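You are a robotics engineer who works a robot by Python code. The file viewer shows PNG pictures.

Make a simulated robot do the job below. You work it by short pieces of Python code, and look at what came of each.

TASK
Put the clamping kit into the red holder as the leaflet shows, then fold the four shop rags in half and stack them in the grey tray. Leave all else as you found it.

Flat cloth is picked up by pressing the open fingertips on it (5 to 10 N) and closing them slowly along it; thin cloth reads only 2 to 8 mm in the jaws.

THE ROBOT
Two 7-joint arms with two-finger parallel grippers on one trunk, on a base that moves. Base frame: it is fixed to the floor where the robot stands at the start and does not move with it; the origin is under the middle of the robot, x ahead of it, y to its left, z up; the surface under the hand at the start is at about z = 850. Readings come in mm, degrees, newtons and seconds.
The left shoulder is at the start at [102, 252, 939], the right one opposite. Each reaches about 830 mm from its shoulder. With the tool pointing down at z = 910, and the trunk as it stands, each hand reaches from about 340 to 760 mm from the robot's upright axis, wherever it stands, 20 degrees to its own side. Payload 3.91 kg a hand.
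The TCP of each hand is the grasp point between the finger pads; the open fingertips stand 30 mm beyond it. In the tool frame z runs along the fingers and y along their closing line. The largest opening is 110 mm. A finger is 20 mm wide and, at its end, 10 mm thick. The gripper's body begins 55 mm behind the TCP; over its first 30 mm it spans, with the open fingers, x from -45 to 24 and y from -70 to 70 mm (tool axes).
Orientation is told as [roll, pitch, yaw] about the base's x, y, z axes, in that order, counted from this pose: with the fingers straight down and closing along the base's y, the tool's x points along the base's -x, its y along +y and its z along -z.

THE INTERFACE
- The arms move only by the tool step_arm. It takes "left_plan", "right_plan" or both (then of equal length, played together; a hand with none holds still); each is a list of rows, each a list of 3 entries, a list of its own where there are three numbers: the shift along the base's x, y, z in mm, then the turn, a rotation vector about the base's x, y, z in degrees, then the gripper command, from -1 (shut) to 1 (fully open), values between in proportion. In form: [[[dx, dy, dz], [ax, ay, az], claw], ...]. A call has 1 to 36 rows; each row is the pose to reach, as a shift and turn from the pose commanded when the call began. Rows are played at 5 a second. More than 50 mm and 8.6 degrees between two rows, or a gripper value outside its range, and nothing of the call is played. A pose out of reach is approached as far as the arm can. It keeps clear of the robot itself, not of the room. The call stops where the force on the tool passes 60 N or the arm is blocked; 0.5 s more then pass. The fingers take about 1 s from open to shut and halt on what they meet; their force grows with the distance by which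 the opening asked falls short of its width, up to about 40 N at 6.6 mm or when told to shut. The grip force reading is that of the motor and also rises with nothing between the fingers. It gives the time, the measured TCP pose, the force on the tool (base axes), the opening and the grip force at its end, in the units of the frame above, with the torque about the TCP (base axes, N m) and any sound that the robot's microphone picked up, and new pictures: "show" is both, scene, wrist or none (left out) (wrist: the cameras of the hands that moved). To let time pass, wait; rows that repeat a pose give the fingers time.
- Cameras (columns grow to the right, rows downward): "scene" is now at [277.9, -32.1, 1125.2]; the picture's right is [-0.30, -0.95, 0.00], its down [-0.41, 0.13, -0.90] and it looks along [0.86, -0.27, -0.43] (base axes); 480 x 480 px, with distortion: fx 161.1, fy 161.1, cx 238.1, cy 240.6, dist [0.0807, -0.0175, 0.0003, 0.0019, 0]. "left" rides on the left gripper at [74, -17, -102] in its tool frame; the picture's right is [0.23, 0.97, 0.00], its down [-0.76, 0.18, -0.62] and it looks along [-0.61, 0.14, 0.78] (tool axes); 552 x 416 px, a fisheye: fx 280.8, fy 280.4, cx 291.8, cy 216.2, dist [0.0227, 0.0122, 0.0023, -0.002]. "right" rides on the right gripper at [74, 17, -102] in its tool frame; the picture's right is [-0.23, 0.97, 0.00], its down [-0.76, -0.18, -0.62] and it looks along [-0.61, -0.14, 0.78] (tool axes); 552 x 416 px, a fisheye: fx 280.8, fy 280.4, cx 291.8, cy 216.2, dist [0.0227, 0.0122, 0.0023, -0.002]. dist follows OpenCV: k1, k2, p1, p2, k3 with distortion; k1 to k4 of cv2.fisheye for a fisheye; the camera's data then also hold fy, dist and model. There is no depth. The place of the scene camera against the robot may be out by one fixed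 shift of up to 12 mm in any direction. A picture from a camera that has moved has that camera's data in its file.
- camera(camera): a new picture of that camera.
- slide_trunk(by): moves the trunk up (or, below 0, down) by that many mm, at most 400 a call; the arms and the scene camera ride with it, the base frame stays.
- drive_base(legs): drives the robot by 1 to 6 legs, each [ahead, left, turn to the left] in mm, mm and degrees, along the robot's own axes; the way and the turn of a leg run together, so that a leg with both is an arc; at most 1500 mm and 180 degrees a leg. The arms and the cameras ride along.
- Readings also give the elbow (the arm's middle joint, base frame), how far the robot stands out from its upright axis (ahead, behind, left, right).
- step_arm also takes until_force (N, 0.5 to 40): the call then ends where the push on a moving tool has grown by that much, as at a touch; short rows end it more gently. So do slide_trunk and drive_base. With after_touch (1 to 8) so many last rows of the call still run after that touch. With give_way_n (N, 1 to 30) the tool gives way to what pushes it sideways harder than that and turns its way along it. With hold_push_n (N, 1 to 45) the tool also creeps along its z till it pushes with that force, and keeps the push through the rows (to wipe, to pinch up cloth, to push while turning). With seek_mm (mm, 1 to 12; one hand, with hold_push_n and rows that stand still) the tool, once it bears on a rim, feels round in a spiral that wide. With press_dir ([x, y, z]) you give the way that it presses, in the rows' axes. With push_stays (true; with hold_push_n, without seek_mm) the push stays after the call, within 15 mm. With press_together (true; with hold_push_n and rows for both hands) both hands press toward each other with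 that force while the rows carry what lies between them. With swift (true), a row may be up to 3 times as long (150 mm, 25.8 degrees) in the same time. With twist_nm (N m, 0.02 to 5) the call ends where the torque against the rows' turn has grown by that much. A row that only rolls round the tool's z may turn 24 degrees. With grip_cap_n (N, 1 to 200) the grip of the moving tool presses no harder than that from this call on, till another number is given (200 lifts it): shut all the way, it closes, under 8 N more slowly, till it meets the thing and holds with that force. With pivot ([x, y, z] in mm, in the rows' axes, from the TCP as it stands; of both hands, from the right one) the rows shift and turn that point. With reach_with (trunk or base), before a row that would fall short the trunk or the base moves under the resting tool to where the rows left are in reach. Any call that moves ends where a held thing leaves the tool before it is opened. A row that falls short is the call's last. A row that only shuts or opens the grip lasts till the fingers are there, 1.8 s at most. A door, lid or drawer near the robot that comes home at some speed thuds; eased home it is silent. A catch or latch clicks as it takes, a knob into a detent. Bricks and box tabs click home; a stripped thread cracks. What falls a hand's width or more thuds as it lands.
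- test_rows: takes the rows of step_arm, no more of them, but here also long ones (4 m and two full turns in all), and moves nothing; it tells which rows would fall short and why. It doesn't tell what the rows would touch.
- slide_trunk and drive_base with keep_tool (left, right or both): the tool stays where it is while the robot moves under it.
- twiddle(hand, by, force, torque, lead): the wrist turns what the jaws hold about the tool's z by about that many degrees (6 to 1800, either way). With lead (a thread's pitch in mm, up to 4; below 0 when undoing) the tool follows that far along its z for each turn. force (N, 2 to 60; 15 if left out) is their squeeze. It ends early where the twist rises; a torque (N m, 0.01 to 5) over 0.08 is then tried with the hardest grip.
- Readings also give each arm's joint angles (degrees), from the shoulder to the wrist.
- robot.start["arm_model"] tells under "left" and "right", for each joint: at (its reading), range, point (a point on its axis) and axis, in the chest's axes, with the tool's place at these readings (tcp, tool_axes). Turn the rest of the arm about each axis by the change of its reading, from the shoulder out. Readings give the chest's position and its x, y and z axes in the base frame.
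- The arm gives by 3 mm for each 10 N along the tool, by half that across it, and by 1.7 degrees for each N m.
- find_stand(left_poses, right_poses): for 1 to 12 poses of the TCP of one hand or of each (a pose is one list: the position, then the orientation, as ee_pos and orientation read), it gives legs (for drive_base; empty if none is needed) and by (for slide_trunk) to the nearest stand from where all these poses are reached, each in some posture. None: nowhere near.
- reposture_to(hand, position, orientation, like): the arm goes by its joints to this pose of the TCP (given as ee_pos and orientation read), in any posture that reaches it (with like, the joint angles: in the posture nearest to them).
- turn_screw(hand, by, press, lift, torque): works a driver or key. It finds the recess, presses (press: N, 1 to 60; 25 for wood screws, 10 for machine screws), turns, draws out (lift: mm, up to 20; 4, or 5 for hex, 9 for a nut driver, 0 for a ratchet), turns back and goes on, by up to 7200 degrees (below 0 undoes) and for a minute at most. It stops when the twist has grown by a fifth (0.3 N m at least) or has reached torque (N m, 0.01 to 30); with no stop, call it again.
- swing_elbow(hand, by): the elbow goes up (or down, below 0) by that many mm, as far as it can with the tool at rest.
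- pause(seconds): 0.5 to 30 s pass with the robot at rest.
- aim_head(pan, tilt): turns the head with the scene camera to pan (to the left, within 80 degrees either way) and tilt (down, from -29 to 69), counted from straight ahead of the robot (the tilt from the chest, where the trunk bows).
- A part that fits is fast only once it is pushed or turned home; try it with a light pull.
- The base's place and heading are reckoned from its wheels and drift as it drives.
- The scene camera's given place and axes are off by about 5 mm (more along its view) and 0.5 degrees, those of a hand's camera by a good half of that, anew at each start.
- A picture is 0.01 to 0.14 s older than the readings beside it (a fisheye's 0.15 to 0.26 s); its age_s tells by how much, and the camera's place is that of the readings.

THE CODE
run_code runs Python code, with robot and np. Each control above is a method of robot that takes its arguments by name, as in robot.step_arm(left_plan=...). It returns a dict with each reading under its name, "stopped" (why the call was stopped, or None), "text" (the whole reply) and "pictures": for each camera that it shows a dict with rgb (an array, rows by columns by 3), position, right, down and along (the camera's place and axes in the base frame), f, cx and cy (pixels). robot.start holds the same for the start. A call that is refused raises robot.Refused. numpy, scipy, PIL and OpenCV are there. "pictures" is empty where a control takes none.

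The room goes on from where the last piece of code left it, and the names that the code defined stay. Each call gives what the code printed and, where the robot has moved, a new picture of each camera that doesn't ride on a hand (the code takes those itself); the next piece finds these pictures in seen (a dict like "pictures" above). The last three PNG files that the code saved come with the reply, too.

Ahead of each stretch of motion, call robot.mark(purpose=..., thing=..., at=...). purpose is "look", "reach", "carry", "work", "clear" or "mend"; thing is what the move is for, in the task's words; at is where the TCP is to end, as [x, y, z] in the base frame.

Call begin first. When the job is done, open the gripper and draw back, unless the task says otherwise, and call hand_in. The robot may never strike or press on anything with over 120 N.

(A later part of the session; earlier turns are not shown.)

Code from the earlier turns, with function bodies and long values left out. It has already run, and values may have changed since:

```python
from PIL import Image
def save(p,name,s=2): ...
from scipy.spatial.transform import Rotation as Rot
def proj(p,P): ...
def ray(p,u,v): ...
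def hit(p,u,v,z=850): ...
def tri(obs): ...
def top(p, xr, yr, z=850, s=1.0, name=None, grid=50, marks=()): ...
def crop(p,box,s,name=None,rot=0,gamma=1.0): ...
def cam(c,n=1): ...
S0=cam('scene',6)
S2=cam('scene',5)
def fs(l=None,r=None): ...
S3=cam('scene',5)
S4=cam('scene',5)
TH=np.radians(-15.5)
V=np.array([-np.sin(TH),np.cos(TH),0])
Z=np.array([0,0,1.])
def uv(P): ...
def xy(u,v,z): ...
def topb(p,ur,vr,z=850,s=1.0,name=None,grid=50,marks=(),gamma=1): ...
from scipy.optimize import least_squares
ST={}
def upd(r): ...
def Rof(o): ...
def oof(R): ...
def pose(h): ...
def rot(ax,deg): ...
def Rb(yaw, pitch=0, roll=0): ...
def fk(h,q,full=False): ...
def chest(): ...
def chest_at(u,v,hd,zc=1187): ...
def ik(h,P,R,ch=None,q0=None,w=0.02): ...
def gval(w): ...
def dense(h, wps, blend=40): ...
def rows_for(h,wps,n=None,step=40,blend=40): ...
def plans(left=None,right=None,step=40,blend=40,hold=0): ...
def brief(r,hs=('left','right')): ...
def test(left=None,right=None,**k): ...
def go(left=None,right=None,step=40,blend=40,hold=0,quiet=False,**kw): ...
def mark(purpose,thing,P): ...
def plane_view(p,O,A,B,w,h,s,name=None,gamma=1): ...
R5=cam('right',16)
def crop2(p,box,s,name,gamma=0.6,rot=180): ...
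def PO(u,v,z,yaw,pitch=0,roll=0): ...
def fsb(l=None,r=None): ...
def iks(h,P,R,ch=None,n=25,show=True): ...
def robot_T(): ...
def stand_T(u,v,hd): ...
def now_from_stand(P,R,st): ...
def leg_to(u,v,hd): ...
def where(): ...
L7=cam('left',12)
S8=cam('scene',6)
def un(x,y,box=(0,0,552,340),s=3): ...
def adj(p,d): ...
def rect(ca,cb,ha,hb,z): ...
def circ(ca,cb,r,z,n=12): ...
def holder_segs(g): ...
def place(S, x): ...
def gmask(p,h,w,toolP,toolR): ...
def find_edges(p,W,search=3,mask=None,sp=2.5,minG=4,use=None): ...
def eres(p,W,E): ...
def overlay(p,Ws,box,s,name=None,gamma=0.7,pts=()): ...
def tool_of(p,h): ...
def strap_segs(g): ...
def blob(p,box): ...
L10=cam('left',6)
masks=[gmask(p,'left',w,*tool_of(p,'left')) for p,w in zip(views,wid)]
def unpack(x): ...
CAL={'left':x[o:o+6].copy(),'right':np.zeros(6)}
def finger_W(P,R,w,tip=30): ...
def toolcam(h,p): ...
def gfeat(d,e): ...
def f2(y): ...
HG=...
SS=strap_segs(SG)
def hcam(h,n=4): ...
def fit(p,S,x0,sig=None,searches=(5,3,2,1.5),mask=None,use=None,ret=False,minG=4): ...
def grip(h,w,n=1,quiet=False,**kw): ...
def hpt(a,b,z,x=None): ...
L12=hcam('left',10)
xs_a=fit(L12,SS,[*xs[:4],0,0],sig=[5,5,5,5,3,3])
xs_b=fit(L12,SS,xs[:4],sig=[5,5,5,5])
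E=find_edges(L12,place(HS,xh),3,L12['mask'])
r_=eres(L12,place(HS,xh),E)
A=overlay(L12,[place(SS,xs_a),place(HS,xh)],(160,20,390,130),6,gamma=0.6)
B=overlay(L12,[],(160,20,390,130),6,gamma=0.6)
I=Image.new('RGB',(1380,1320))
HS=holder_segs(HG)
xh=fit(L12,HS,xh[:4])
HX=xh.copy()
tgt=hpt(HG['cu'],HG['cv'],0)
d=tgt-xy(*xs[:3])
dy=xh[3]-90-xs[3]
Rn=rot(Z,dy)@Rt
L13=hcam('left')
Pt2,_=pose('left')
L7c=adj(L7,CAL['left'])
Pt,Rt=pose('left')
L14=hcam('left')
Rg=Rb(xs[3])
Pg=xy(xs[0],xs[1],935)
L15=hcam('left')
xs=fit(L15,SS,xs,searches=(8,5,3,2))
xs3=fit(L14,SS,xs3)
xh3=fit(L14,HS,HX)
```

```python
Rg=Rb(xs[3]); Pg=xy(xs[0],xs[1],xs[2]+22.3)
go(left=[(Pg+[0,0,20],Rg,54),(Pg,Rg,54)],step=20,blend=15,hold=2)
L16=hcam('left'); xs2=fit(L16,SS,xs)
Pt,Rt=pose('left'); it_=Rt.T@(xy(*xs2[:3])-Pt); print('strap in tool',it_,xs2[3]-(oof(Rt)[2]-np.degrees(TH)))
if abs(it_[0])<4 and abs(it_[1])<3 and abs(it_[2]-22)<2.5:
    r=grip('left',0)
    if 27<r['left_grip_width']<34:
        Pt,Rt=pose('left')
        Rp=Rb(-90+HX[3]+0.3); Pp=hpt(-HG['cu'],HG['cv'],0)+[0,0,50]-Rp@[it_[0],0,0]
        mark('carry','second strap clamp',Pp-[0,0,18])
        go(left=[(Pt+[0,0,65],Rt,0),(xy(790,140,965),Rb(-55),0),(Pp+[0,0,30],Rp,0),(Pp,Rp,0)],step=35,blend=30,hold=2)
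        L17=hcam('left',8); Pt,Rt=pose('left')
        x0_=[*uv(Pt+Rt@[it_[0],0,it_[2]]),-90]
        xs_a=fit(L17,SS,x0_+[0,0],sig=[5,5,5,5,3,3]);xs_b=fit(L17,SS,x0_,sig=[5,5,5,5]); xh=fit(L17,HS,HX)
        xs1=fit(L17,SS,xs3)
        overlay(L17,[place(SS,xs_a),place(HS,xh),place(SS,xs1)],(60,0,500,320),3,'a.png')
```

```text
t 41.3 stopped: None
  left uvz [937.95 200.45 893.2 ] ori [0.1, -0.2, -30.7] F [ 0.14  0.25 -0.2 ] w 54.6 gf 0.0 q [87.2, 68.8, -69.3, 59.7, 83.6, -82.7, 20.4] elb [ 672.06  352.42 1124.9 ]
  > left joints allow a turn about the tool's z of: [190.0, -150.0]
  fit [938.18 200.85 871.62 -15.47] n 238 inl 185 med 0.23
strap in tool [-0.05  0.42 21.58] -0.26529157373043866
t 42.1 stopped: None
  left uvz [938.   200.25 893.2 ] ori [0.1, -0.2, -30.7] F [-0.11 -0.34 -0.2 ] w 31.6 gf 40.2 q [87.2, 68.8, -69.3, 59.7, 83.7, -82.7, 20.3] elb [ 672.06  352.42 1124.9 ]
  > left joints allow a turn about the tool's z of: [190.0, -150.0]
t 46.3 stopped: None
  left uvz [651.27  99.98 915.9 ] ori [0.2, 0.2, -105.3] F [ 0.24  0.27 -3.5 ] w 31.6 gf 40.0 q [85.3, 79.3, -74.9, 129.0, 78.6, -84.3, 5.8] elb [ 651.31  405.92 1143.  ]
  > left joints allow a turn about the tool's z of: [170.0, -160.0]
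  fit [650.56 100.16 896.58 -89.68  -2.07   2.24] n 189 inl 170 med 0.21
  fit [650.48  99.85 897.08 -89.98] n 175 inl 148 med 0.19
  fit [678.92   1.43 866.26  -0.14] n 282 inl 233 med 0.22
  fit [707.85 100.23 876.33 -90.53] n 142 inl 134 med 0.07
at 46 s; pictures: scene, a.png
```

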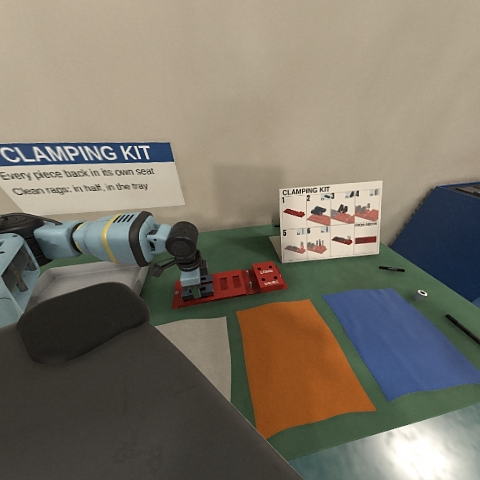

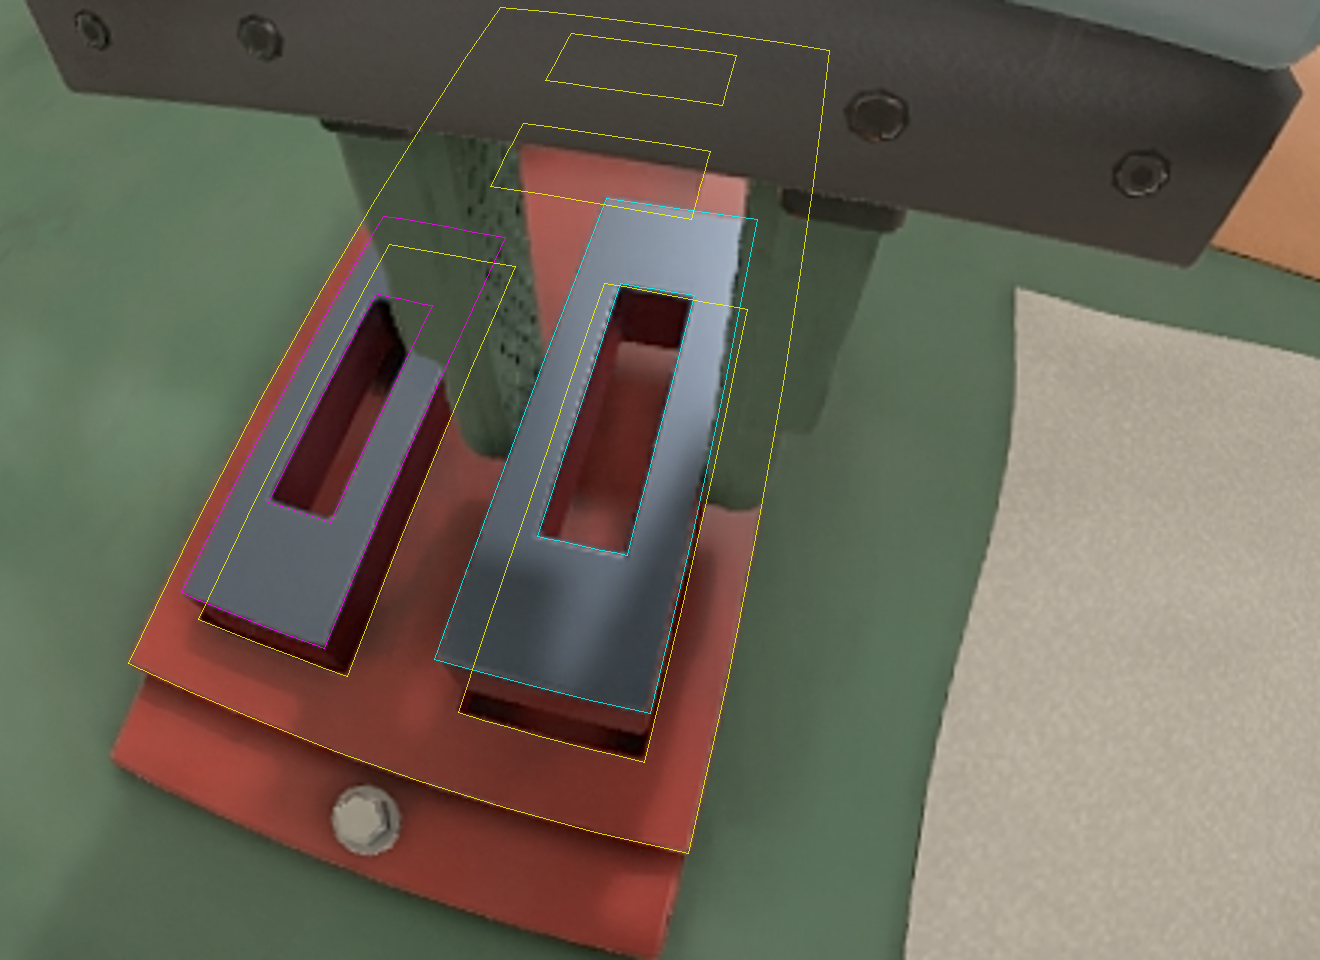

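```python
HX=xh.copy()
bc=(place(np.array([[0,0,-18.]]),xs_a)[0]+xy(*xs_b[:3]))/2
Pt,Rt=pose('left'); tgt=hpt(-HG['cu'],HG['cv'],0); d=tgt-bc; d[2]=0; dy=xh[3]-90-(xs_a[3]+xs_b[3])/2; print(uv(d),dy)
Rn=rot(Z,dy)@Rt
r=go(left=[(Pt+d+[0,0,-6],Rn,0),(Pt+d+[0,0,-25],Rn,0)],step=5,blend=3,until_force=7)
L18=hcam('left'); Pt2,_=pose('left'); print('sank',Pt[2]-Pt2[2])
xs4=fit(L18,SS,[*uv(xy(*xs_a[:3])+Pt2-Pt),xs_a[3]+dy,0,0],sig=[5,5,5,5,3,3]); xh3=fit(L18,HS,HX)
overlay(L18,[place(SS,xs4),place(HS,xh3)],(60,0,500,320),3,'a.png')
```

```text
[0.87 1.14 0.  ] -0.30871974326167617
t 48.4 stopped: stopped in row 8 (left hand): the force on the tool changed by as much as was asked; the commanded pose now lies on the row's line, as far along as the tool got
  left uvz [652.12 100.63 897.8 ] ori [0.2, 0.1, -105.8] F [ 0.44 -0.09 -2.7 ] w 31.4 gf 40.4 q [83.1, 78.9, -75.8, 128.0, 76.3, -82.0, 5.1] elb [ 650.69  404.4  1138.  ]
  > left joints allow a turn about the tool's z of: [170.0, -160.0]
  > stopped in row 8 (left hand): the force on the tool changed by as much as was asked; the commanded pose now lies on the row's line, as far along as the tool got
sank 18.100000000000023
  fit [651.75 100.87 878.1  -90.14  -1.31   1.9 ] n 186 inl 168 med 0.22
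  fit [679.46   1.08 866.03  -0.26] n 283 inl 244 med 0.17
at 48 s; pictures: scene, a.png
```

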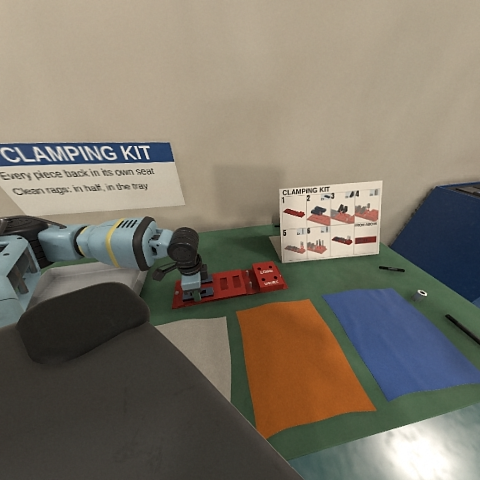

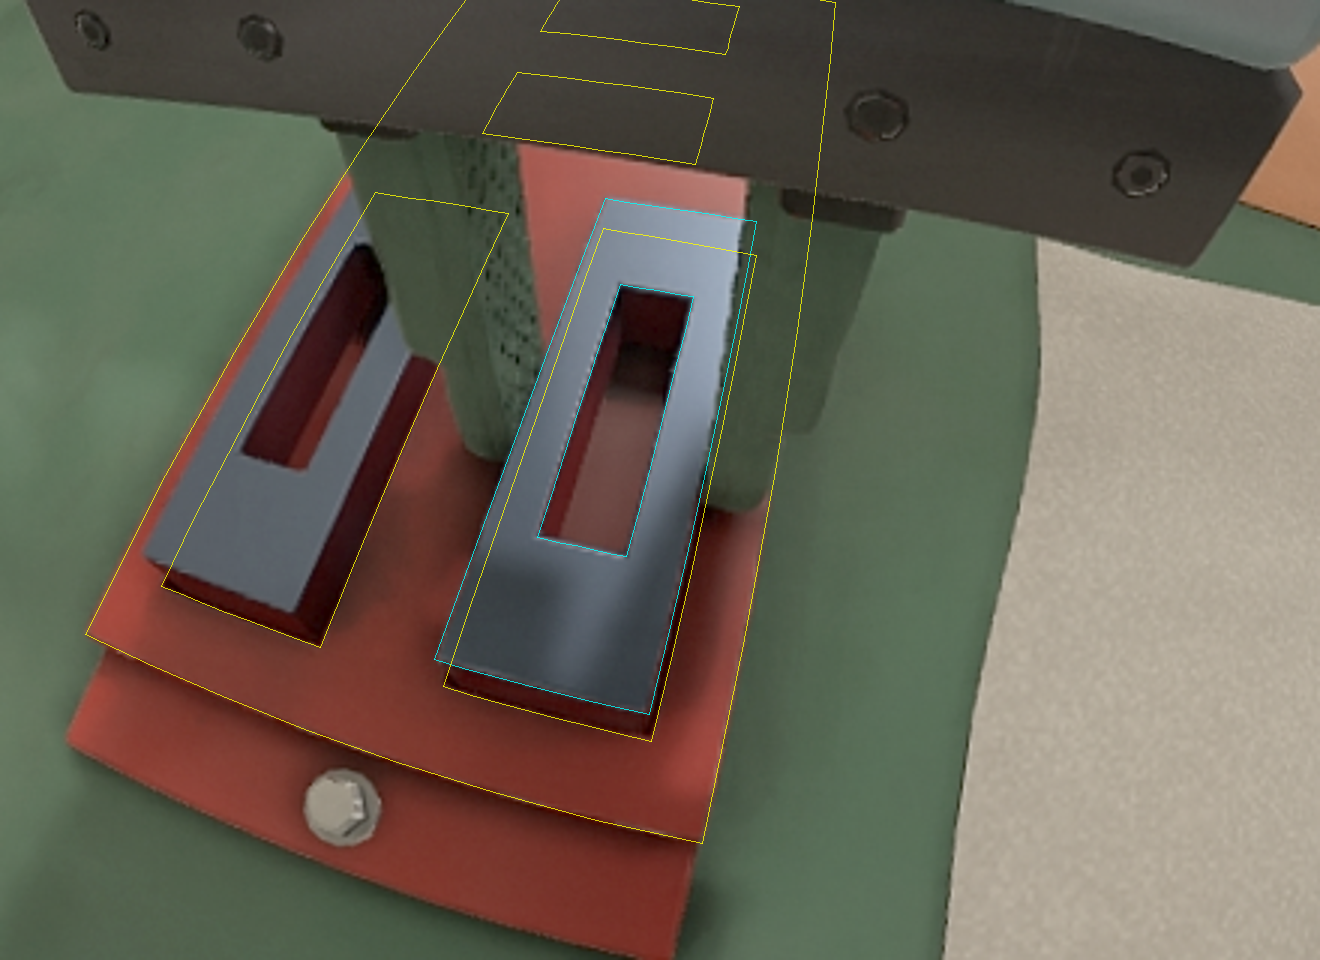

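```python
Pt,Rt=pose('left')
mark('clear','second strap clamp',Pt+[0,0,40])
grip('left',42,n=2,quiet=True)
L19=hcam('left'); fit(L19,SS,xs4,sig=[5,5,5,5,3,3]); fit(L19,HS,HX)
crop2(L15,(365,160,460,255),10,'a.png',0.4)
crop2(L16,(380,170,500,290),8,'b.png',0.4)
crop2(R5,(210,140,262,190),16,'c.png',0.5)
```

```text
fit [652.23 100.43 877.06 -90.18  -3.51   1.19] n 257 inl 199 med 0.22
  fit [681.81   0.65 864.01  -0.01] n 307 inl 217 med 0.32
at 49 s; pictures: scene, a.png, b.png, c.png
```

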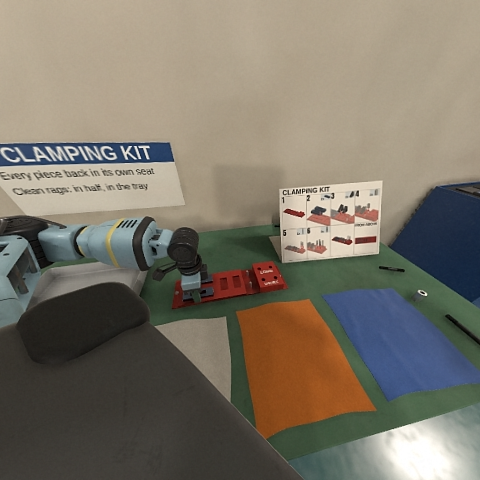

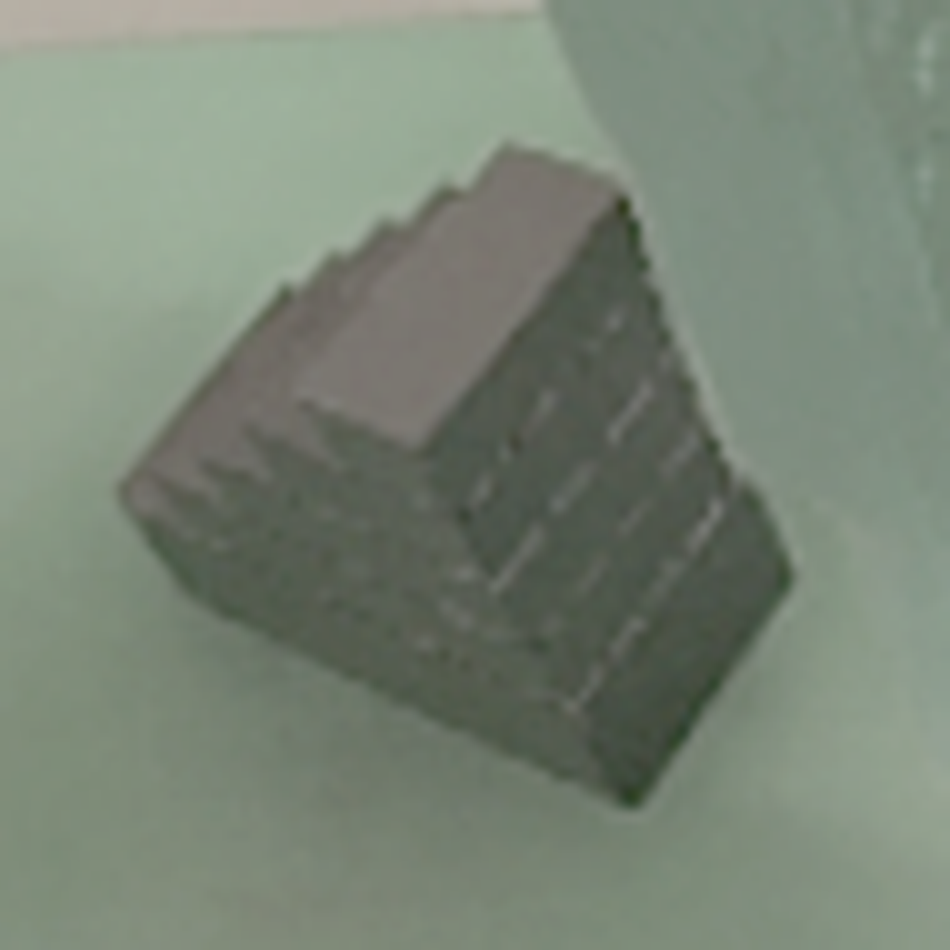

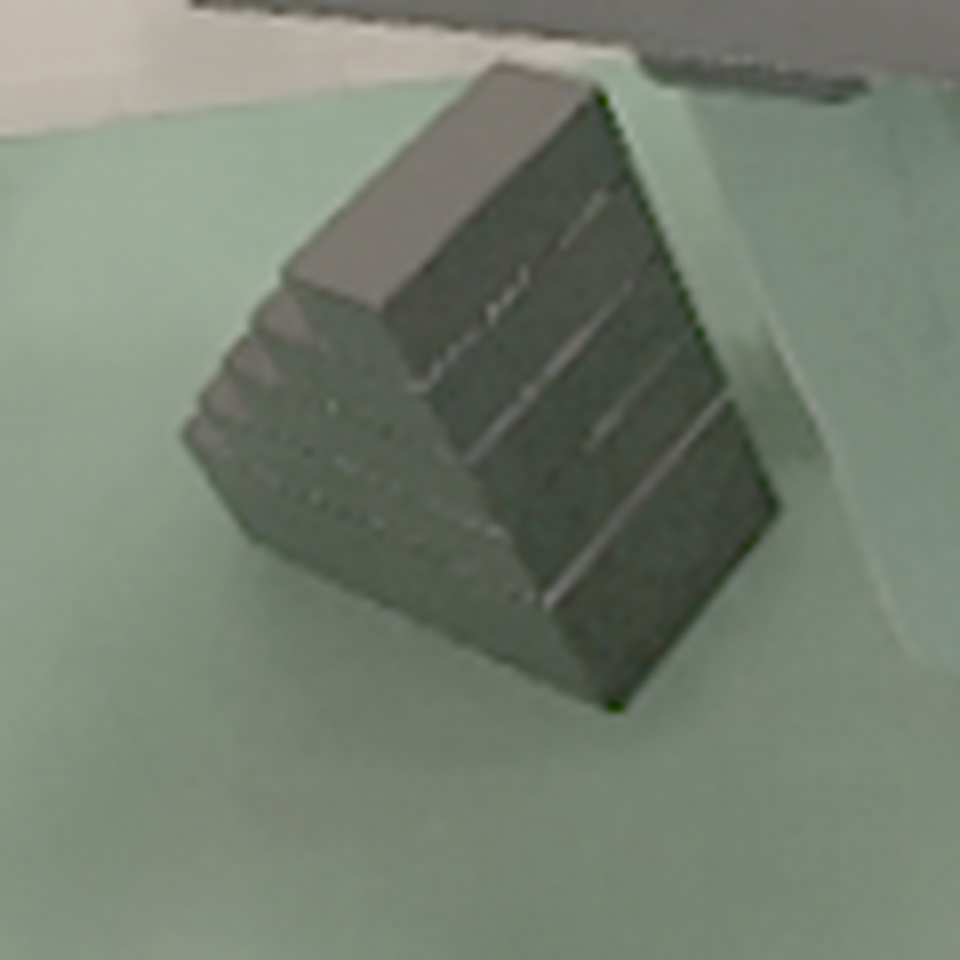

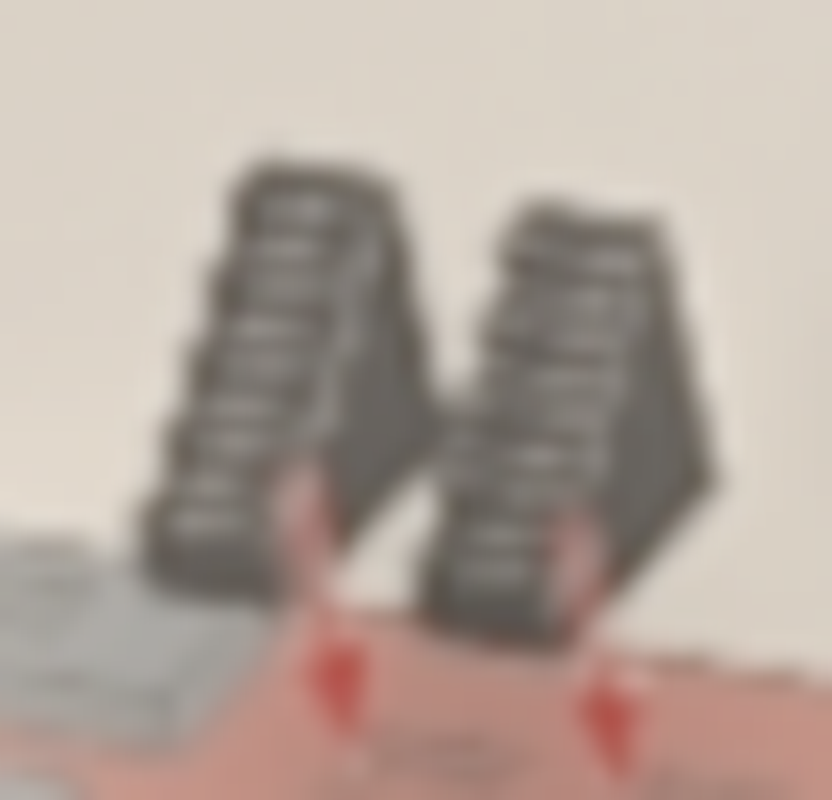

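```python
b15=(365,160,460,255);b16=(380,170,500,290);b7_=(420,45,552,145)
C=dict(tBN=[(417,443),(380,310),(270,460)],tBF=[(622,190),(598,86),(288,320)],tFN=[(297,400),(281,272),(205,465)],tFF=[(507,142),(498,60),(230,328)],
 bBN=[(633,808),(615,713),(416,607)],bBF=[(795,572),(783,507),(428,480)],bFN=[(187,595),(252,540),(160,646)],s1FN=[(117,492),(180,435),(108,598)])
for k,v in C.items():
    X,e=tri([(L15,*un(*v[0],b15,10)),(L16,*un(*v[1],b16,8)),(L7c,*un(*v[2],b7_,9))]); X2,e2=tri([(L15,*un(*v[0],b15,10)),(L16,*un(*v[1],b16,8))]); print(k,uv(X),uv(X2),e2)
brief(dict(ST,text=''),['left'])
xh=fit(L19,HS,HX,sig=[3,3,1,1]); xq=fit(L19,SS,[652,100.5,877,-90],sig=[3,3,3,3])
overlay(L19,[place(SS,xq),place(HS,xh)],(60,0,500,320),3,'a.png')
```

```text
tBN [968.62 291.97 892.87] [962.65 285.88 901.84] [array([ 0., -0.]), array([-0.1,  0. ])]
tBF [987.85 279.47 896.66] [982.19 274.76 903.87] [array([-0.2,  0.1]), array([ 0.2, -0.1])]
tFN [971.91 301.61 894.72] [965.22 294.58 903.65] [array([-0.1,  0.1]), array([ 0.2, -0.2])]
tFF [992.03 289.25 897.41] [987.51 284.99 903.4 ] [array([ 0.1, -0.1]), array([-0.2,  0.1])]
bBN [972.14 294.21 839.01] [960.92 284.54 857.69] [array([ 0., -0.]), array([-0.,  0.])]
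bBF [996.91 283.75 837.33] [983.24 274.97 856.67] [array([ 0., -0.]), array([-0.,  0.])]
bFN [990.82 340.3  843.48] [982.47 330.75 855.94] [array([-0.,  0.]), array([ 0., -0.])]
s1FN [990.16 339.51 860.23] [982.5  330.66 870.63] [array([ 0.1, -0.1]), array([-0.1,  0.1])]
t 49.1 stopped: None
  left uvz [652.1  100.73 897.8 ] ori [0.2, 0.1, -105.8] F [ 0.33  0.3  -0.1 ] w 41.5 gf 0.2 q [83.0, 78.9, -75.8, 128.0, 76.3, -82.0, 5.1] elb [ 650.69  404.4  1138.  ]
  > 
  fit [681.8    0.66 864.05  -0.01] n 307 inl 216 med 0.31
  fit [652.34 100.02 875.71 -90.35] n 250 inl 201 med 0.29
at 49 s; pictures: a.png
```

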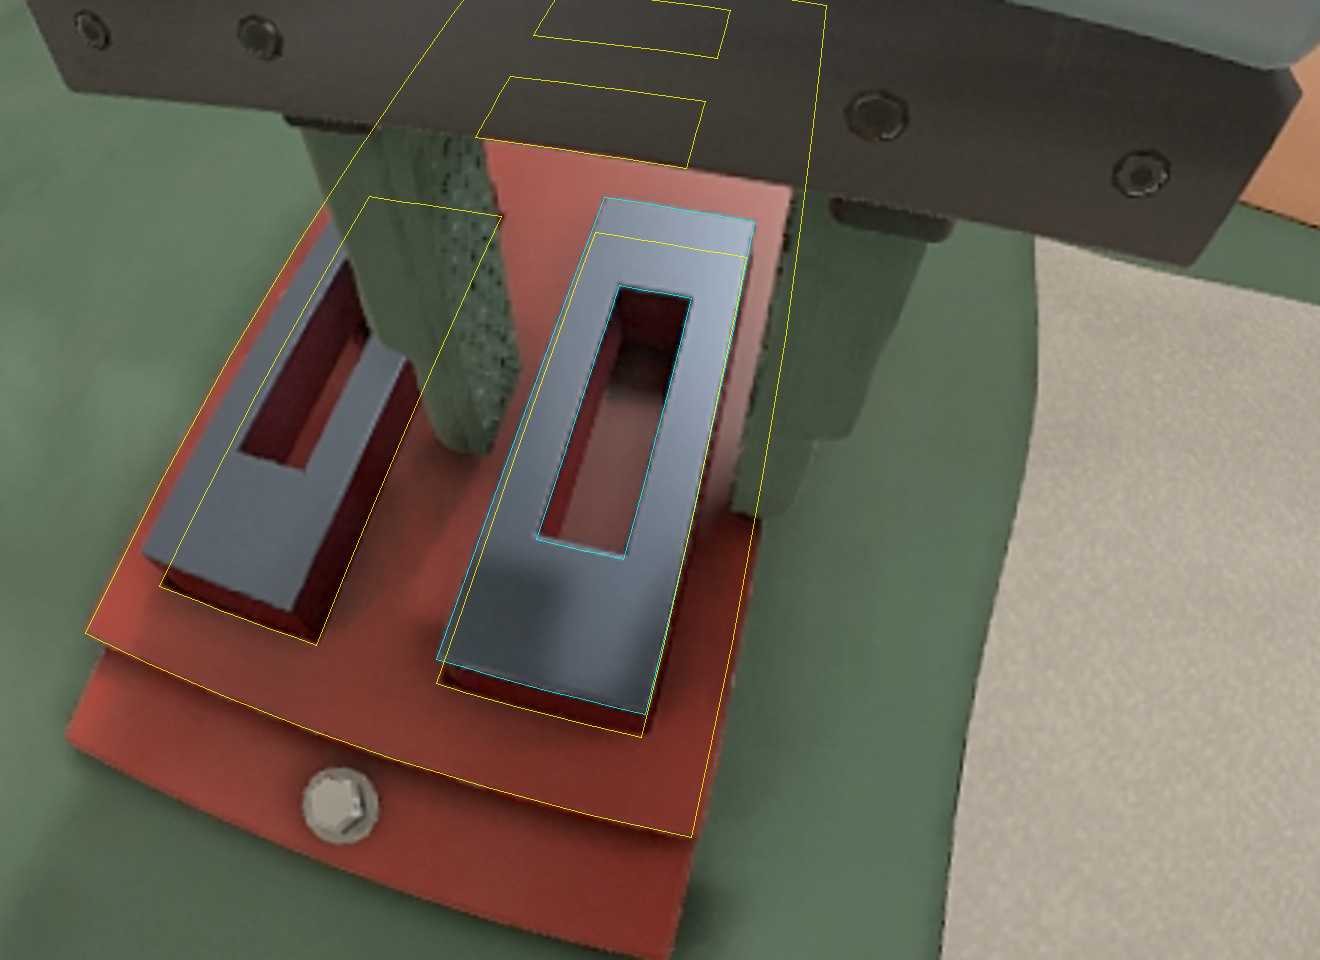

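```python
def frame(x):
    M=rot(Z,np.degrees(TH)+x[3])
    if len(x)>4: M=M@Rot.from_rotvec(np.radians([x[4],x[5],0])).as_matrix()
    return xy(*x[:3]),M
def hidden(Pw,c,occ,eps=0.4):
    out=np.zeros(len(Pw),bool)
    for boxes,x in occ:
        o,M=frame(x); A=(Pw-o)@M; D=(c-o)@M-A; D=np.where(np.abs(D)<1e-9,1e-9,D)
        for lo,hi in boxes:
            t1=(np.array(lo)+eps-A)/D;t2=(np.array(hi)-eps-A)/D
            tn=np.minimum(t1,t2).max(1);tf=np.maximum(t1,t2).min(1)
            out|=(tn<tf)&(tf>0)&(tn<1)
    return out
def vis(p,W,E,occ):
    if not occ or len(E)==0: return E
    i=E[:,0].astype(int); P=W[i,0]+E[:,1:2]*(W[i,1]-W[i,0]); return E[~hidden(P,p['position'],occ)]
def fit(p,S,x0,sig=None,searches=(5,3,2,1.5),mask=None,use=None,minG=4,own=None,occ=(),say=True):
    x0=np.array(x0,float); x=x0.copy(); sig=np.array(sig if sig is not None else [30,30,5,10,1,1][:len(x0)],float)
    m=p.get('mask') if mask is None else mask
    for se in searches:
        W=place(S,x); E=find_edges(p,W,se,m,use=use,minG=minG); c=se/4
        if own is not None: E=vis(p,W,E,[(own,x)])
        if occ:
            i=E[:,0].astype(int); P=W[i,0]+E[:,1:2]*(W[i,1]-W[i,0]); E=E[~hidden(P,p['position'],occ,-1.0)]
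        def f(x):
            r=eres(p,place(S,x),E); return np.r_[np.sign(r)*np.sqrt(np.log1p((r/c)**2))*0.7,(x-x0)/sig]
        o_=least_squares(f,x,max_nfev=20); x=o_.x
    r=eres(p,place(S,x),E)
    if say: print('  fit',x,'n',len(r),'inl',int((np.abs(r)<0.5).sum()),'med',round(float(np.median(np.abs(r))),2))
    return x
BG=dict(l=26.,w=12.5,h=48.,h1=15.,t=10.4)
def block_model(g):
    l,w=g['l'],g['w']; zs=np.linspace(g['h1'],g['h'],5); fr=np.linspace(-l,l-g['t'],5); S=[];B=[]
    z0=0
    for k in range(5):
        a1=fr[k+1] if k<4 else l
        S.append(((fr[k],-w,zs[k]),(fr[k],w,zs[k])))
        for b in(w,-w): S+=[((fr[k],b,z0),(fr[k],b,zs[k])),((fr[k],b,zs[k]),(a1,b,zs[k]))]
        B.append(((fr[k],-w,0),(l,w,zs[k]))); z0=zs[k]
    S+=[((l,-w,g['h']),(l,w,g['h']))]+[((l,b,0),(l,b,g['h'])) for b in(w,-w)]+rect(0,0,l,w,0)
    return np.array(S,float),B
STRAPB=[((-50,-16,-18),(50,16,0))]
vs=[L15,L16]; keys=list(BG); xb=np.r_[984.7,304.6,853.5,-115,[BG[k] for k in keys]]; xb0=xb.copy()
for se in(4,3,2,1.5):
    S_,B_=block_model(dict(zip(keys,xb[4:]))); W=place(S_,xb[:4]); Es=[vis(p,W,find_edges(p,W,se,p['mask'],minG=2.5),[(B_,xb[:4])]) for p in vs]
    def f(x):
        W=place(block_model(dict(zip(keys,x[4:])))[0],x[:4]); r=np.concatenate([eres(p,W,E) for p,E in zip(vs,Es)])
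        return np.r_[np.sign(r)*np.sqrt(np.log1p((r/(se/4))**2))*.7,(x-xb0)/np.r_[10,10,0.5,10,3,3,3,3,3]]
    xb=least_squares(f,xb).x
print(xb)
BG=dict(zip(keys,xb[4:])); BS,BB=block_model(BG)
overlay(L16,[place(BS,xb[:4])],(380,170,500,290),7,'a.png',gamma=0.4)
for pit in(0,-10,-15):
    Rg=Rb(xb[3],pit); tip=place(np.array([[9,0,19.]]),xb[:4])[0]; Pg=tip-Rg@[0,0,30]
    print(pit,uv(Pg),ik('left',Pg,Rg),ik('left',Pg+[0,0,55],Rg)[1:3])
    Rp=Rb(0,pit); Pp=hpt(9,10,11)-Rp@[0,0,30]; print('   place',ik('left',Pp,Rp))
```

```text
[ 983.93  304.01  854.44 -114.62   25.42   12.17   47.81   15.13   11.47]
0 [980.18 295.83 903.44] (array([  91.12,   67.15,  -70.01,   36.6 ,   85.01,  -83.54, -100.38]), np.float64(0.049093760487145366), np.float64(0.018975402720712423), array([ 743.83,  148.47, 1130.45])) (np.float64(0.04199946486867939), np.float64(0.016557721612693813))
   place (array([ 85.38,  62.18, -70.68, 111.98,  76.74, -89.99,  93.62]), np.float64(0.006235658843482732), np.float64(0.004658053644526933), array([ 739.01,  126.77, 1104.12]))
-10 [978.01 291.09 902.98] (array([ 91.87,  69.64, -75.1 ,  47.93,  77.68, -81.83, -89.73]), np.float64(0.030699496508600956), np.float64(0.01221559754639212), array([ 743.65,  161.75, 1134.34])) (np.float64(0.0279658290464016), np.float64(0.011364807310262041))
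   place (array([ 87.59,  61.88, -72.44, 104.42,  87.73, -88.92,  86.64]), np.float64(0.005338986068732925), np.float64(0.004088643373248088), array([ 739.92,  122.79, 1109.01]))
-15 [976.95 288.77 902.42] (array([ 92.56,  69.96, -77.54,  51.85,  73.47, -81.84, -85.12]), np.float64(0.026481187043868485), np.float64(0.01058254959084196), array([ 743.66,  163.19, 1135.32])) (np.float64(0.02434635990926962), np.float64(0.009963525554000636))
   place (array([ 88.25,  61.34, -73.15, 100.33,  92.87, -89.23,  83.07]), np.float64(0.004974617832747735), np.float64(0.0038630504322807666), array([ 739.84,  119.18, 1109.5 ]))
at 49 s; pictures: a.png
```

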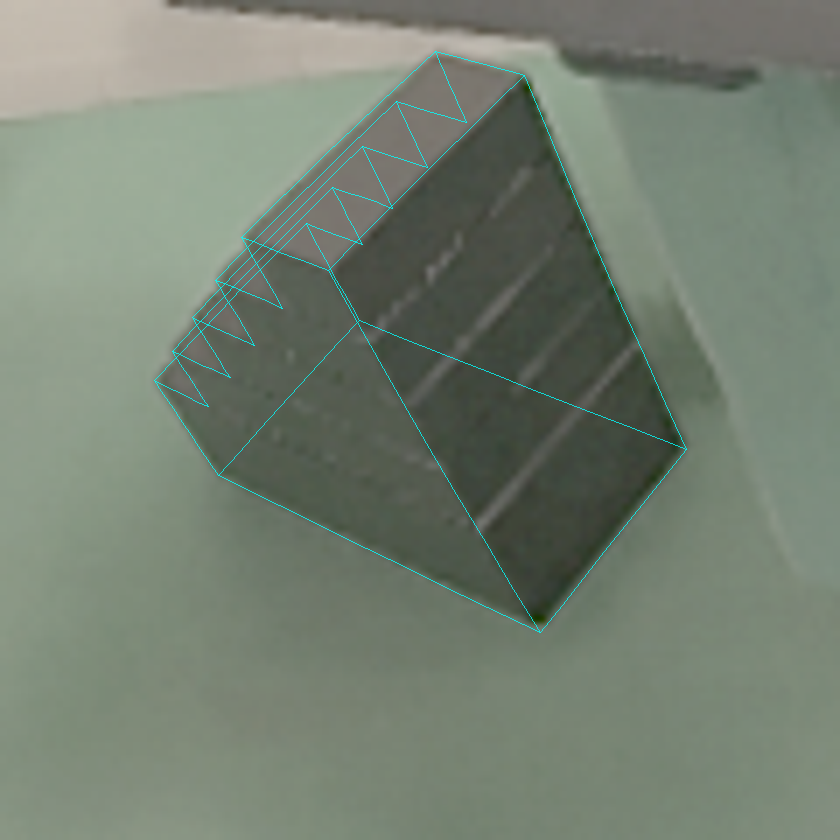

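```python
print('poster BR',[ (uv(X),e) for X,e in [tri([(S0,421/2,383/2),(S4,288/2,325/2),(S3,709/2,493/2),(L7c,968/2,481/2)])]])
print('poster BL',[ (uv(X),e) for X,e in [tri([(S0,139/2,383/2),(S2,493/2,373/2),(S3,501/2,444/2)])]])
print('poster TR',[ (uv(X),e) for X,e in [tri([(S4,221/2,170/2),(S3,744/2,381/2),(S8,512/3,100+127/3),(L7c,1032/2,744/2)][:3])]])
# width of the blue housing from the hand camera
tc=adj(toolcam('left',L10),CAL['left'])
for px in [(94,605),(1000,688),(36,795),(1056,830)]:
    d=ray(tc,px[0]/2,px[1]/2); 
    for xx in(24,30): print(px,tc['position']+d*(xx-tc['position'][0])/d[0],end=' ')
    print()
```

```text
poster BR [(array([1076.06,  143.59, 1007.95]), [array([ 0.3, -0.2]), array([ 0.5, -1. ]), array([-3. ,  1.3]), array([-1.3,  4. ])])]
poster BL [(array([1092.91,  767.41, 1000.86]), [array([ 0.9, -0.9]), array([-0. ,  0.3]), array([-0.5,  0.3])])]
poster TR [(array([1115.23,  145.29, 1260.81]), [array([ 1.1, -2.6]), array([-0.9,  2.2]), array([-1.9, -0.8])])]
(94, 605) [ 24.   -57.01 -80.34] (94, 605) [ 30.   -52.4  -82.99] 
(1000, 688) [ 24.    51.88 -77.9 ] (1000, 688) [ 30.    43.11 -80.85] 
(36, 795) [ 24.   -53.43 -99.51] (36, 795) [ 30.   -49.26 -99.81] 
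(1056, 830) [ 24.    51.82 -99.2 ] (1056, 830) [ 30.    43.06 -99.53]
at 49 s; pictures: none, as the robot has not moved
```

```python
BG=dict(l=25.7,w=12.3,h=48.3,h1=15.3,t=11.6); BS,BB=block_model(BG); xb=np.array([984.5,304.5,853.2,-114.6])
Pt,Rt=pose('left'); Rg=Rb(xb[3]); Pg=place(np.array([[9,0,19.+30]]),xb)[0]
wp=[(Pt+[0,0,60],Rt,42),(xy(830,200,985),Rb(-102),52),(Pg+[0,0,52],Rg,52)]
test(left=wp)
mark('reach','first step block',Pg)
go(left=wp,step=42,blend=35,hold=3)
L20=hcam('left',6); xb2=fit(L20,BS,xb,own=BB,minG=2.5,searches=(10,6,3,2,1.5))
overlay(L20,[place(BS,xb2)],(100,40,460,320),4,'a.png',gamma=0.5)
```

```text
every row is in reach
t 52.4 stopped: None
  left uvz [980.77 296.38 954.3 ] ori [0.1, 0.4, -130.2] F [-0.12  0.07  0.  ] w 51.5 gf 0.1 q [96.5, 69.2, -68.1, 40.0, 80.8, -89.9, -99.0] elb [ 675.95  350.38 1149.1 ]
  > left joints allow a turn about the tool's z of: [70.0, -270.0]
  fit [ 987.98  302.2   853.71 -114.95] n 189 inl 152 med 0.16
at 52 s; pictures: scene, a.png
```

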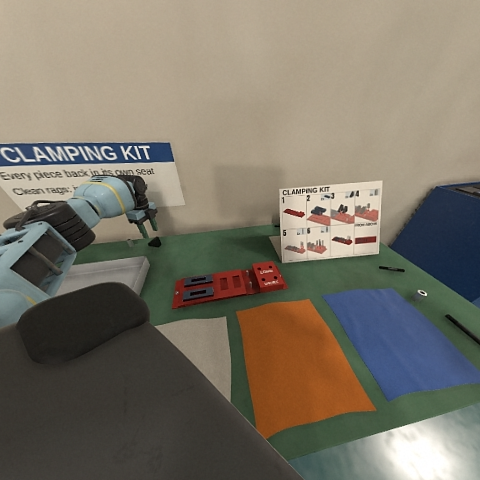

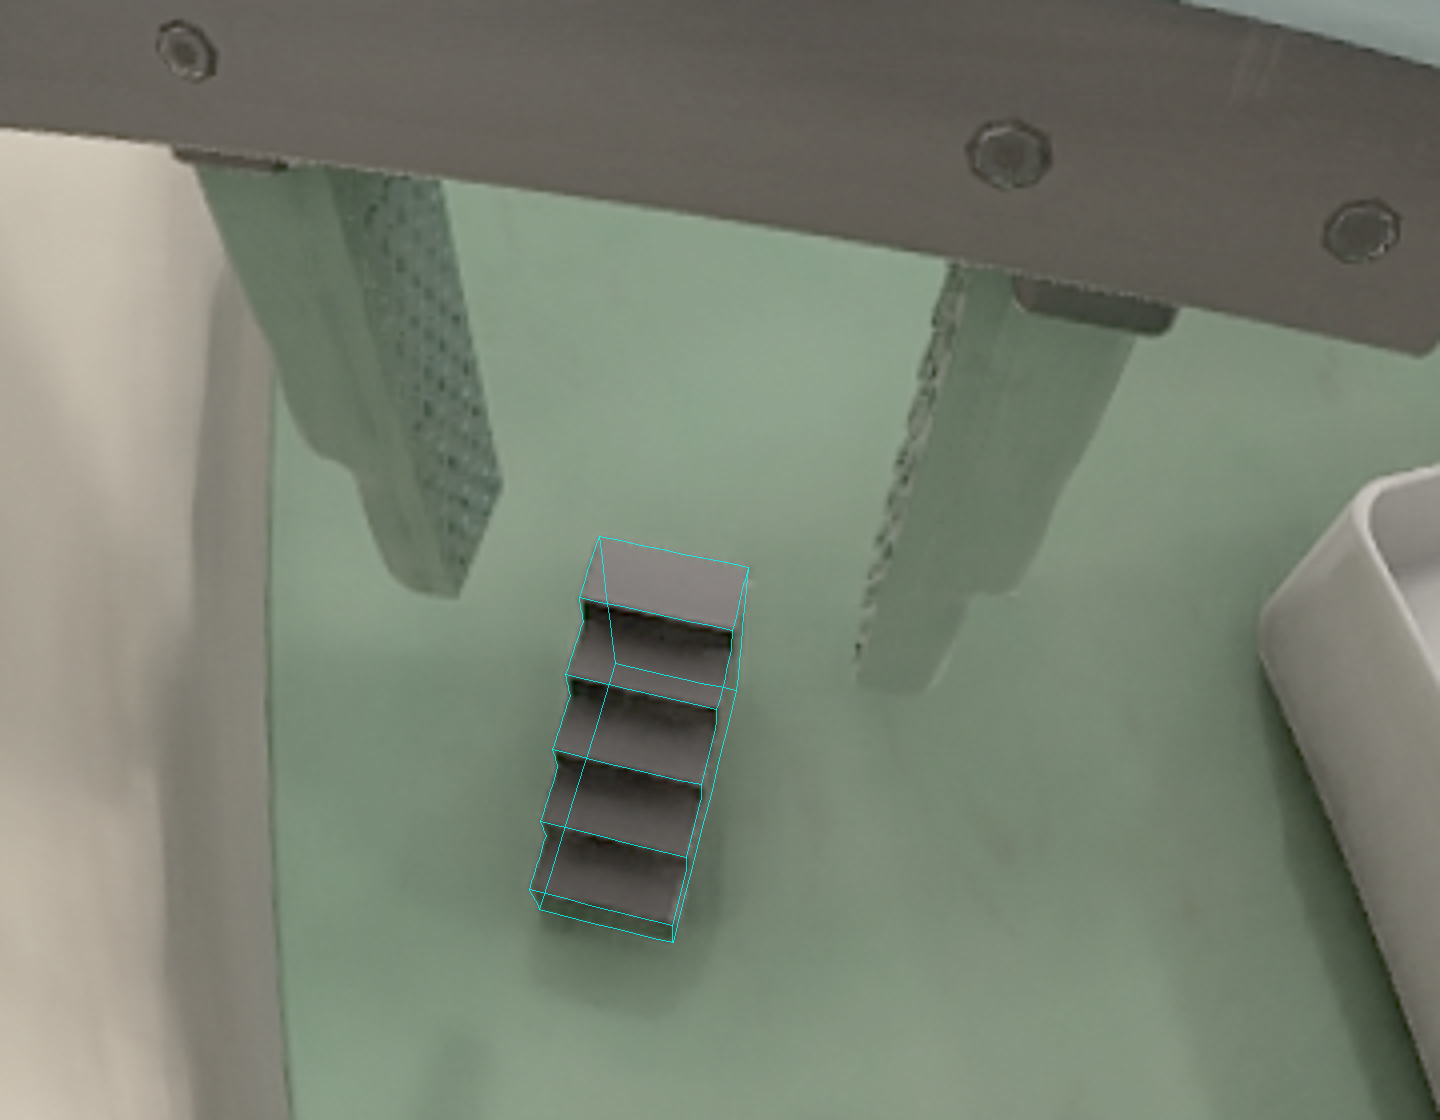

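```python
xb=xb2.copy(); Rg=Rb(xb[3]); Pg=place(np.array([[8,0,17.+30]]),xb)[0]
go(left=[(Pg+[0,0,35],Rg,48),(Pg,Rg,48)],step=20,blend=12,hold=2)
L21=hcam('left',6); xb3=fit(L21,BS,xb,own=BB,minG=2.5)
Pt,Rt=pose('left'); ib=Rt.T@(xy(*xb3[:3])-Pt); print('block in tool',ib,xb3[3]-(oof(Rt)[2]-np.degrees(TH)))
if abs(ib[0]-8)<4 and abs(ib[1])<3 and abs(ib[2]-47)<4:
    r=grip('left',0)
    if 20<r['left_grip_width']<27:
        Pt,Rt=pose('left')
        Rp=Rb(HX[3]); Pp=hpt(0,HG['s1'],12)-Rp@[ib[0],0,ib[2]]
        mark('carry','first step block',Pp-[0,0,20])
        wp=[(Pt+[0,0,70],Rt,0),(xy(840,150,985),Rb(-60),0),(Pp+[0,0,40],Rp,0),(Pp,Rp,0)]
        go(left=wp,step=38,blend=35,hold=2)
        L22=hcam('left',8); Pt,Rt=pose('left')
        x0_=[*uv(Pt+Rt@[ib[0],0,ib[2]]),0]
        xa=fit(L22,BS,x0_+[0,0],sig=[5,5,5,5,3,3],own=BB,minG=2.5);xb_=fit(L22,BS,x0_,sig=[5,5,5,5],own=BB,minG=2.5)
        OCC=[(STRAPB,[*uv(hpt(a,100,10)),-90]) for a in(28.1,-28.1)]
        xh=fit(L22,HS,HX,occ=OCC+[(BB,xa)])
        overlay(L22,[place(BS,xa),place(HS,xh)],(0,0,552,320),3,'a.png',gamma=0.6)
```

```text
t 53.9 stopped: None
  left uvz [984.96 294.74 900.4 ] ori [-0.1, -0.2, -130.1] F [-0.12  0.07  0.  ] w 47.5 gf 0.1 q [91.0, 64.3, -66.9, 31.2, 82.4, -84.2, -103.2] elb [ 680.5   326.84 1125.8 ]
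  > left joints allow a turn about the tool's z of: [70.0, -270.0]
  fit [ 988.39  302.65  853.43 -114.68] n 255 inl 182 med 0.2
block in tool [ 8.79 -0.09 46.94] -0.07738498902556046
t 54.7 stopped: None
  left uvz [985.32 295.67 900.5 ] ori [-0.1, -0.2, -130.1] F [0.85 1.06 0.4 ] w 25.0 gf 40.2 q [91.0, 64.3, -66.8, 31.1, 82.4, -84.2, -103.3] elb [ 680.6   326.87 1127.  ]
  > left joints allow a turn about the tool's z of: [70.0, -270.0]
t 59.9 stopped: None
  left uvz [687.35  10.67 924.9 ] ori [0.0, -0.3, -16.1] F [ 0.1   0.03 -3.2 ] w 25.0 gf 39.7 q [87.8, 62.6, -70.9, 112.9, 78.3, -91.5, 93.6] elb [ 680.26  319.51 1113.1 ]
  > left joints allow a turn about the tool's z of: [260.0, -80.0]
  fit [679.32  11.1  879.19   0.19   2.29  -1.25] n 154 inl 147 med 0.12
  fit [678.85  11.18 878.96  -0.73] n 161 inl 120 med 0.28
  fit [679.21  -0.26 864.52   0.06] n 544 inl 407 med 0.22
at 60 s; pictures: scene, a.png
```

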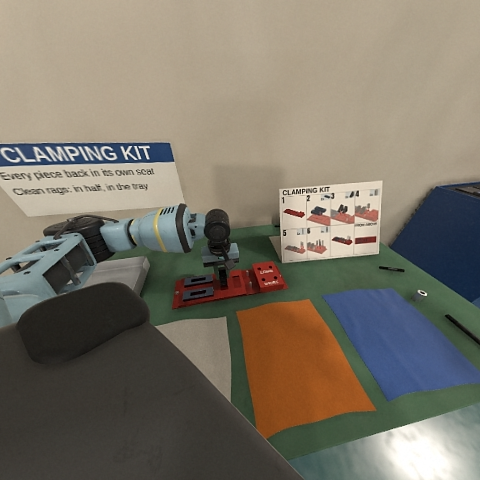

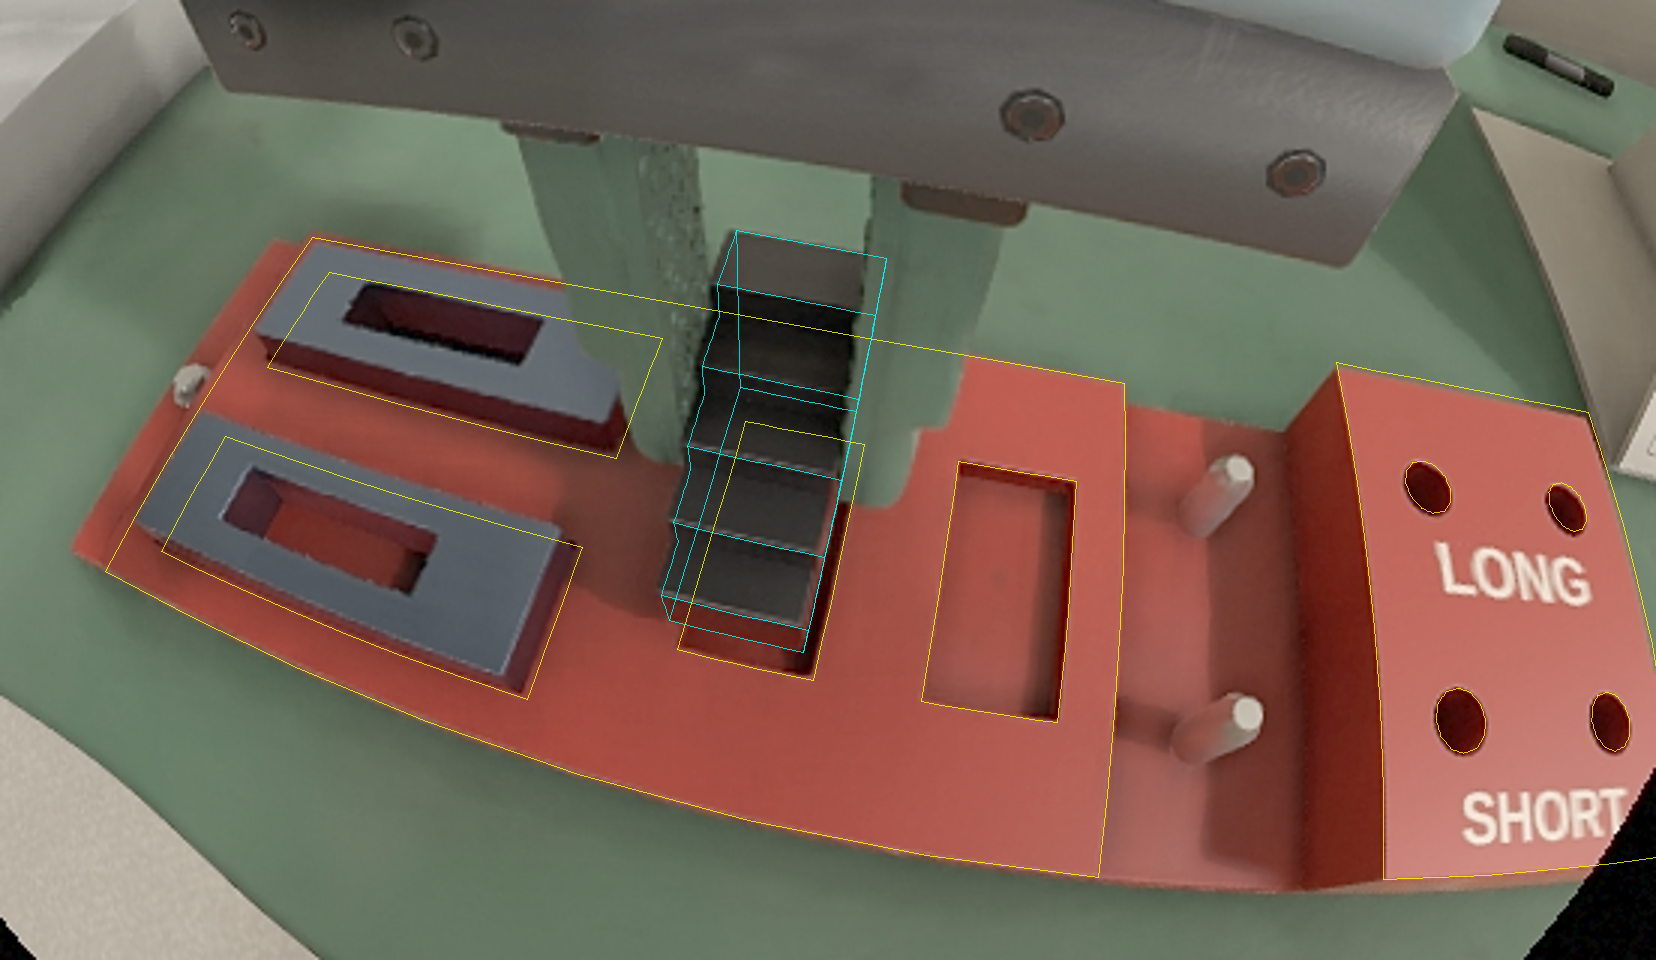

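```python
xh6=fit(L22,HS,[*xh,0,0],occ=OCC+[(BB,xa)],sig=[5,5,5,5,2,2])
HX=xh.copy()
Pt,Rt=pose('left'); tgt=(hpt(0,HG['s1'],0,xh6)+hpt(0,HG['s1'],0))/2; bc=(xy(*xa[:3])+xy(*xb_[:3]))/2; d=tgt-bc; d[2]=0; d+=0.15*V; dy=xh6[3]-(xa[3]+xb_[3])/2; print(uv(d),dy)
Rn=rot(Z,dy)@Rt
r=go(left=[(Pt+d+[0,0,-7],Rn,0),(Pt+d+[0,0,-27],Rn,0)],step=5,blend=3,until_force=7)
L23=hcam('left'); Pt2,_=pose('left'); print('sank',Pt[2]-Pt2[2])
x4=fit(L23,BS,[*uv(bc+Pt2-Pt),0],sig=[5,5,5,5],own=BB,minG=2.5); xh3=fit(L23,HS,HX,occ=OCC+[(BB,x4)])
overlay(L23,[place(BS,x4),place(HS,xh3)],(60,20,460,300),4,'a.png',gamma=0.6)
```

```text
fit [679.04  -0.06 865.93  -0.02   0.75   0.6 ] n 751 inl 665 med 0.19
[ 0.04 -1.15  0.  ] 0.24532670108835747
t 61.9 stopped: stopped in row 7 (left hand): the force on the tool changed by as much as was asked; the commanded pose now lies on the row's line, as far along as the tool got
  left uvz [687.46   9.88 905.8 ] ori [-0.1, -0.2, -15.6] F [ 0.07  0.12 -2.4 ] w 25.0 gf 40.3 q [85.7, 62.0, -71.5, 112.0, 76.4, -89.5, 93.8] elb [ 678.57  318.84 1104.9 ]
  > left joints allow a turn about the tool's z of: [260.0, -80.0]
  > stopped in row 7 (left hand): the force on the tool changed by as much as was asked; the commanded pose now lies on the row's line, as far along as the tool got
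sank 19.100000000000023
  fit [678.63  10.42 860.11  -0.37] n 148 inl 130 med 0.22
  fit [679.33  -0.03 865.12   0.19] n 547 inl 434 med 0.21
at 62 s; pictures: scene, a.png
```

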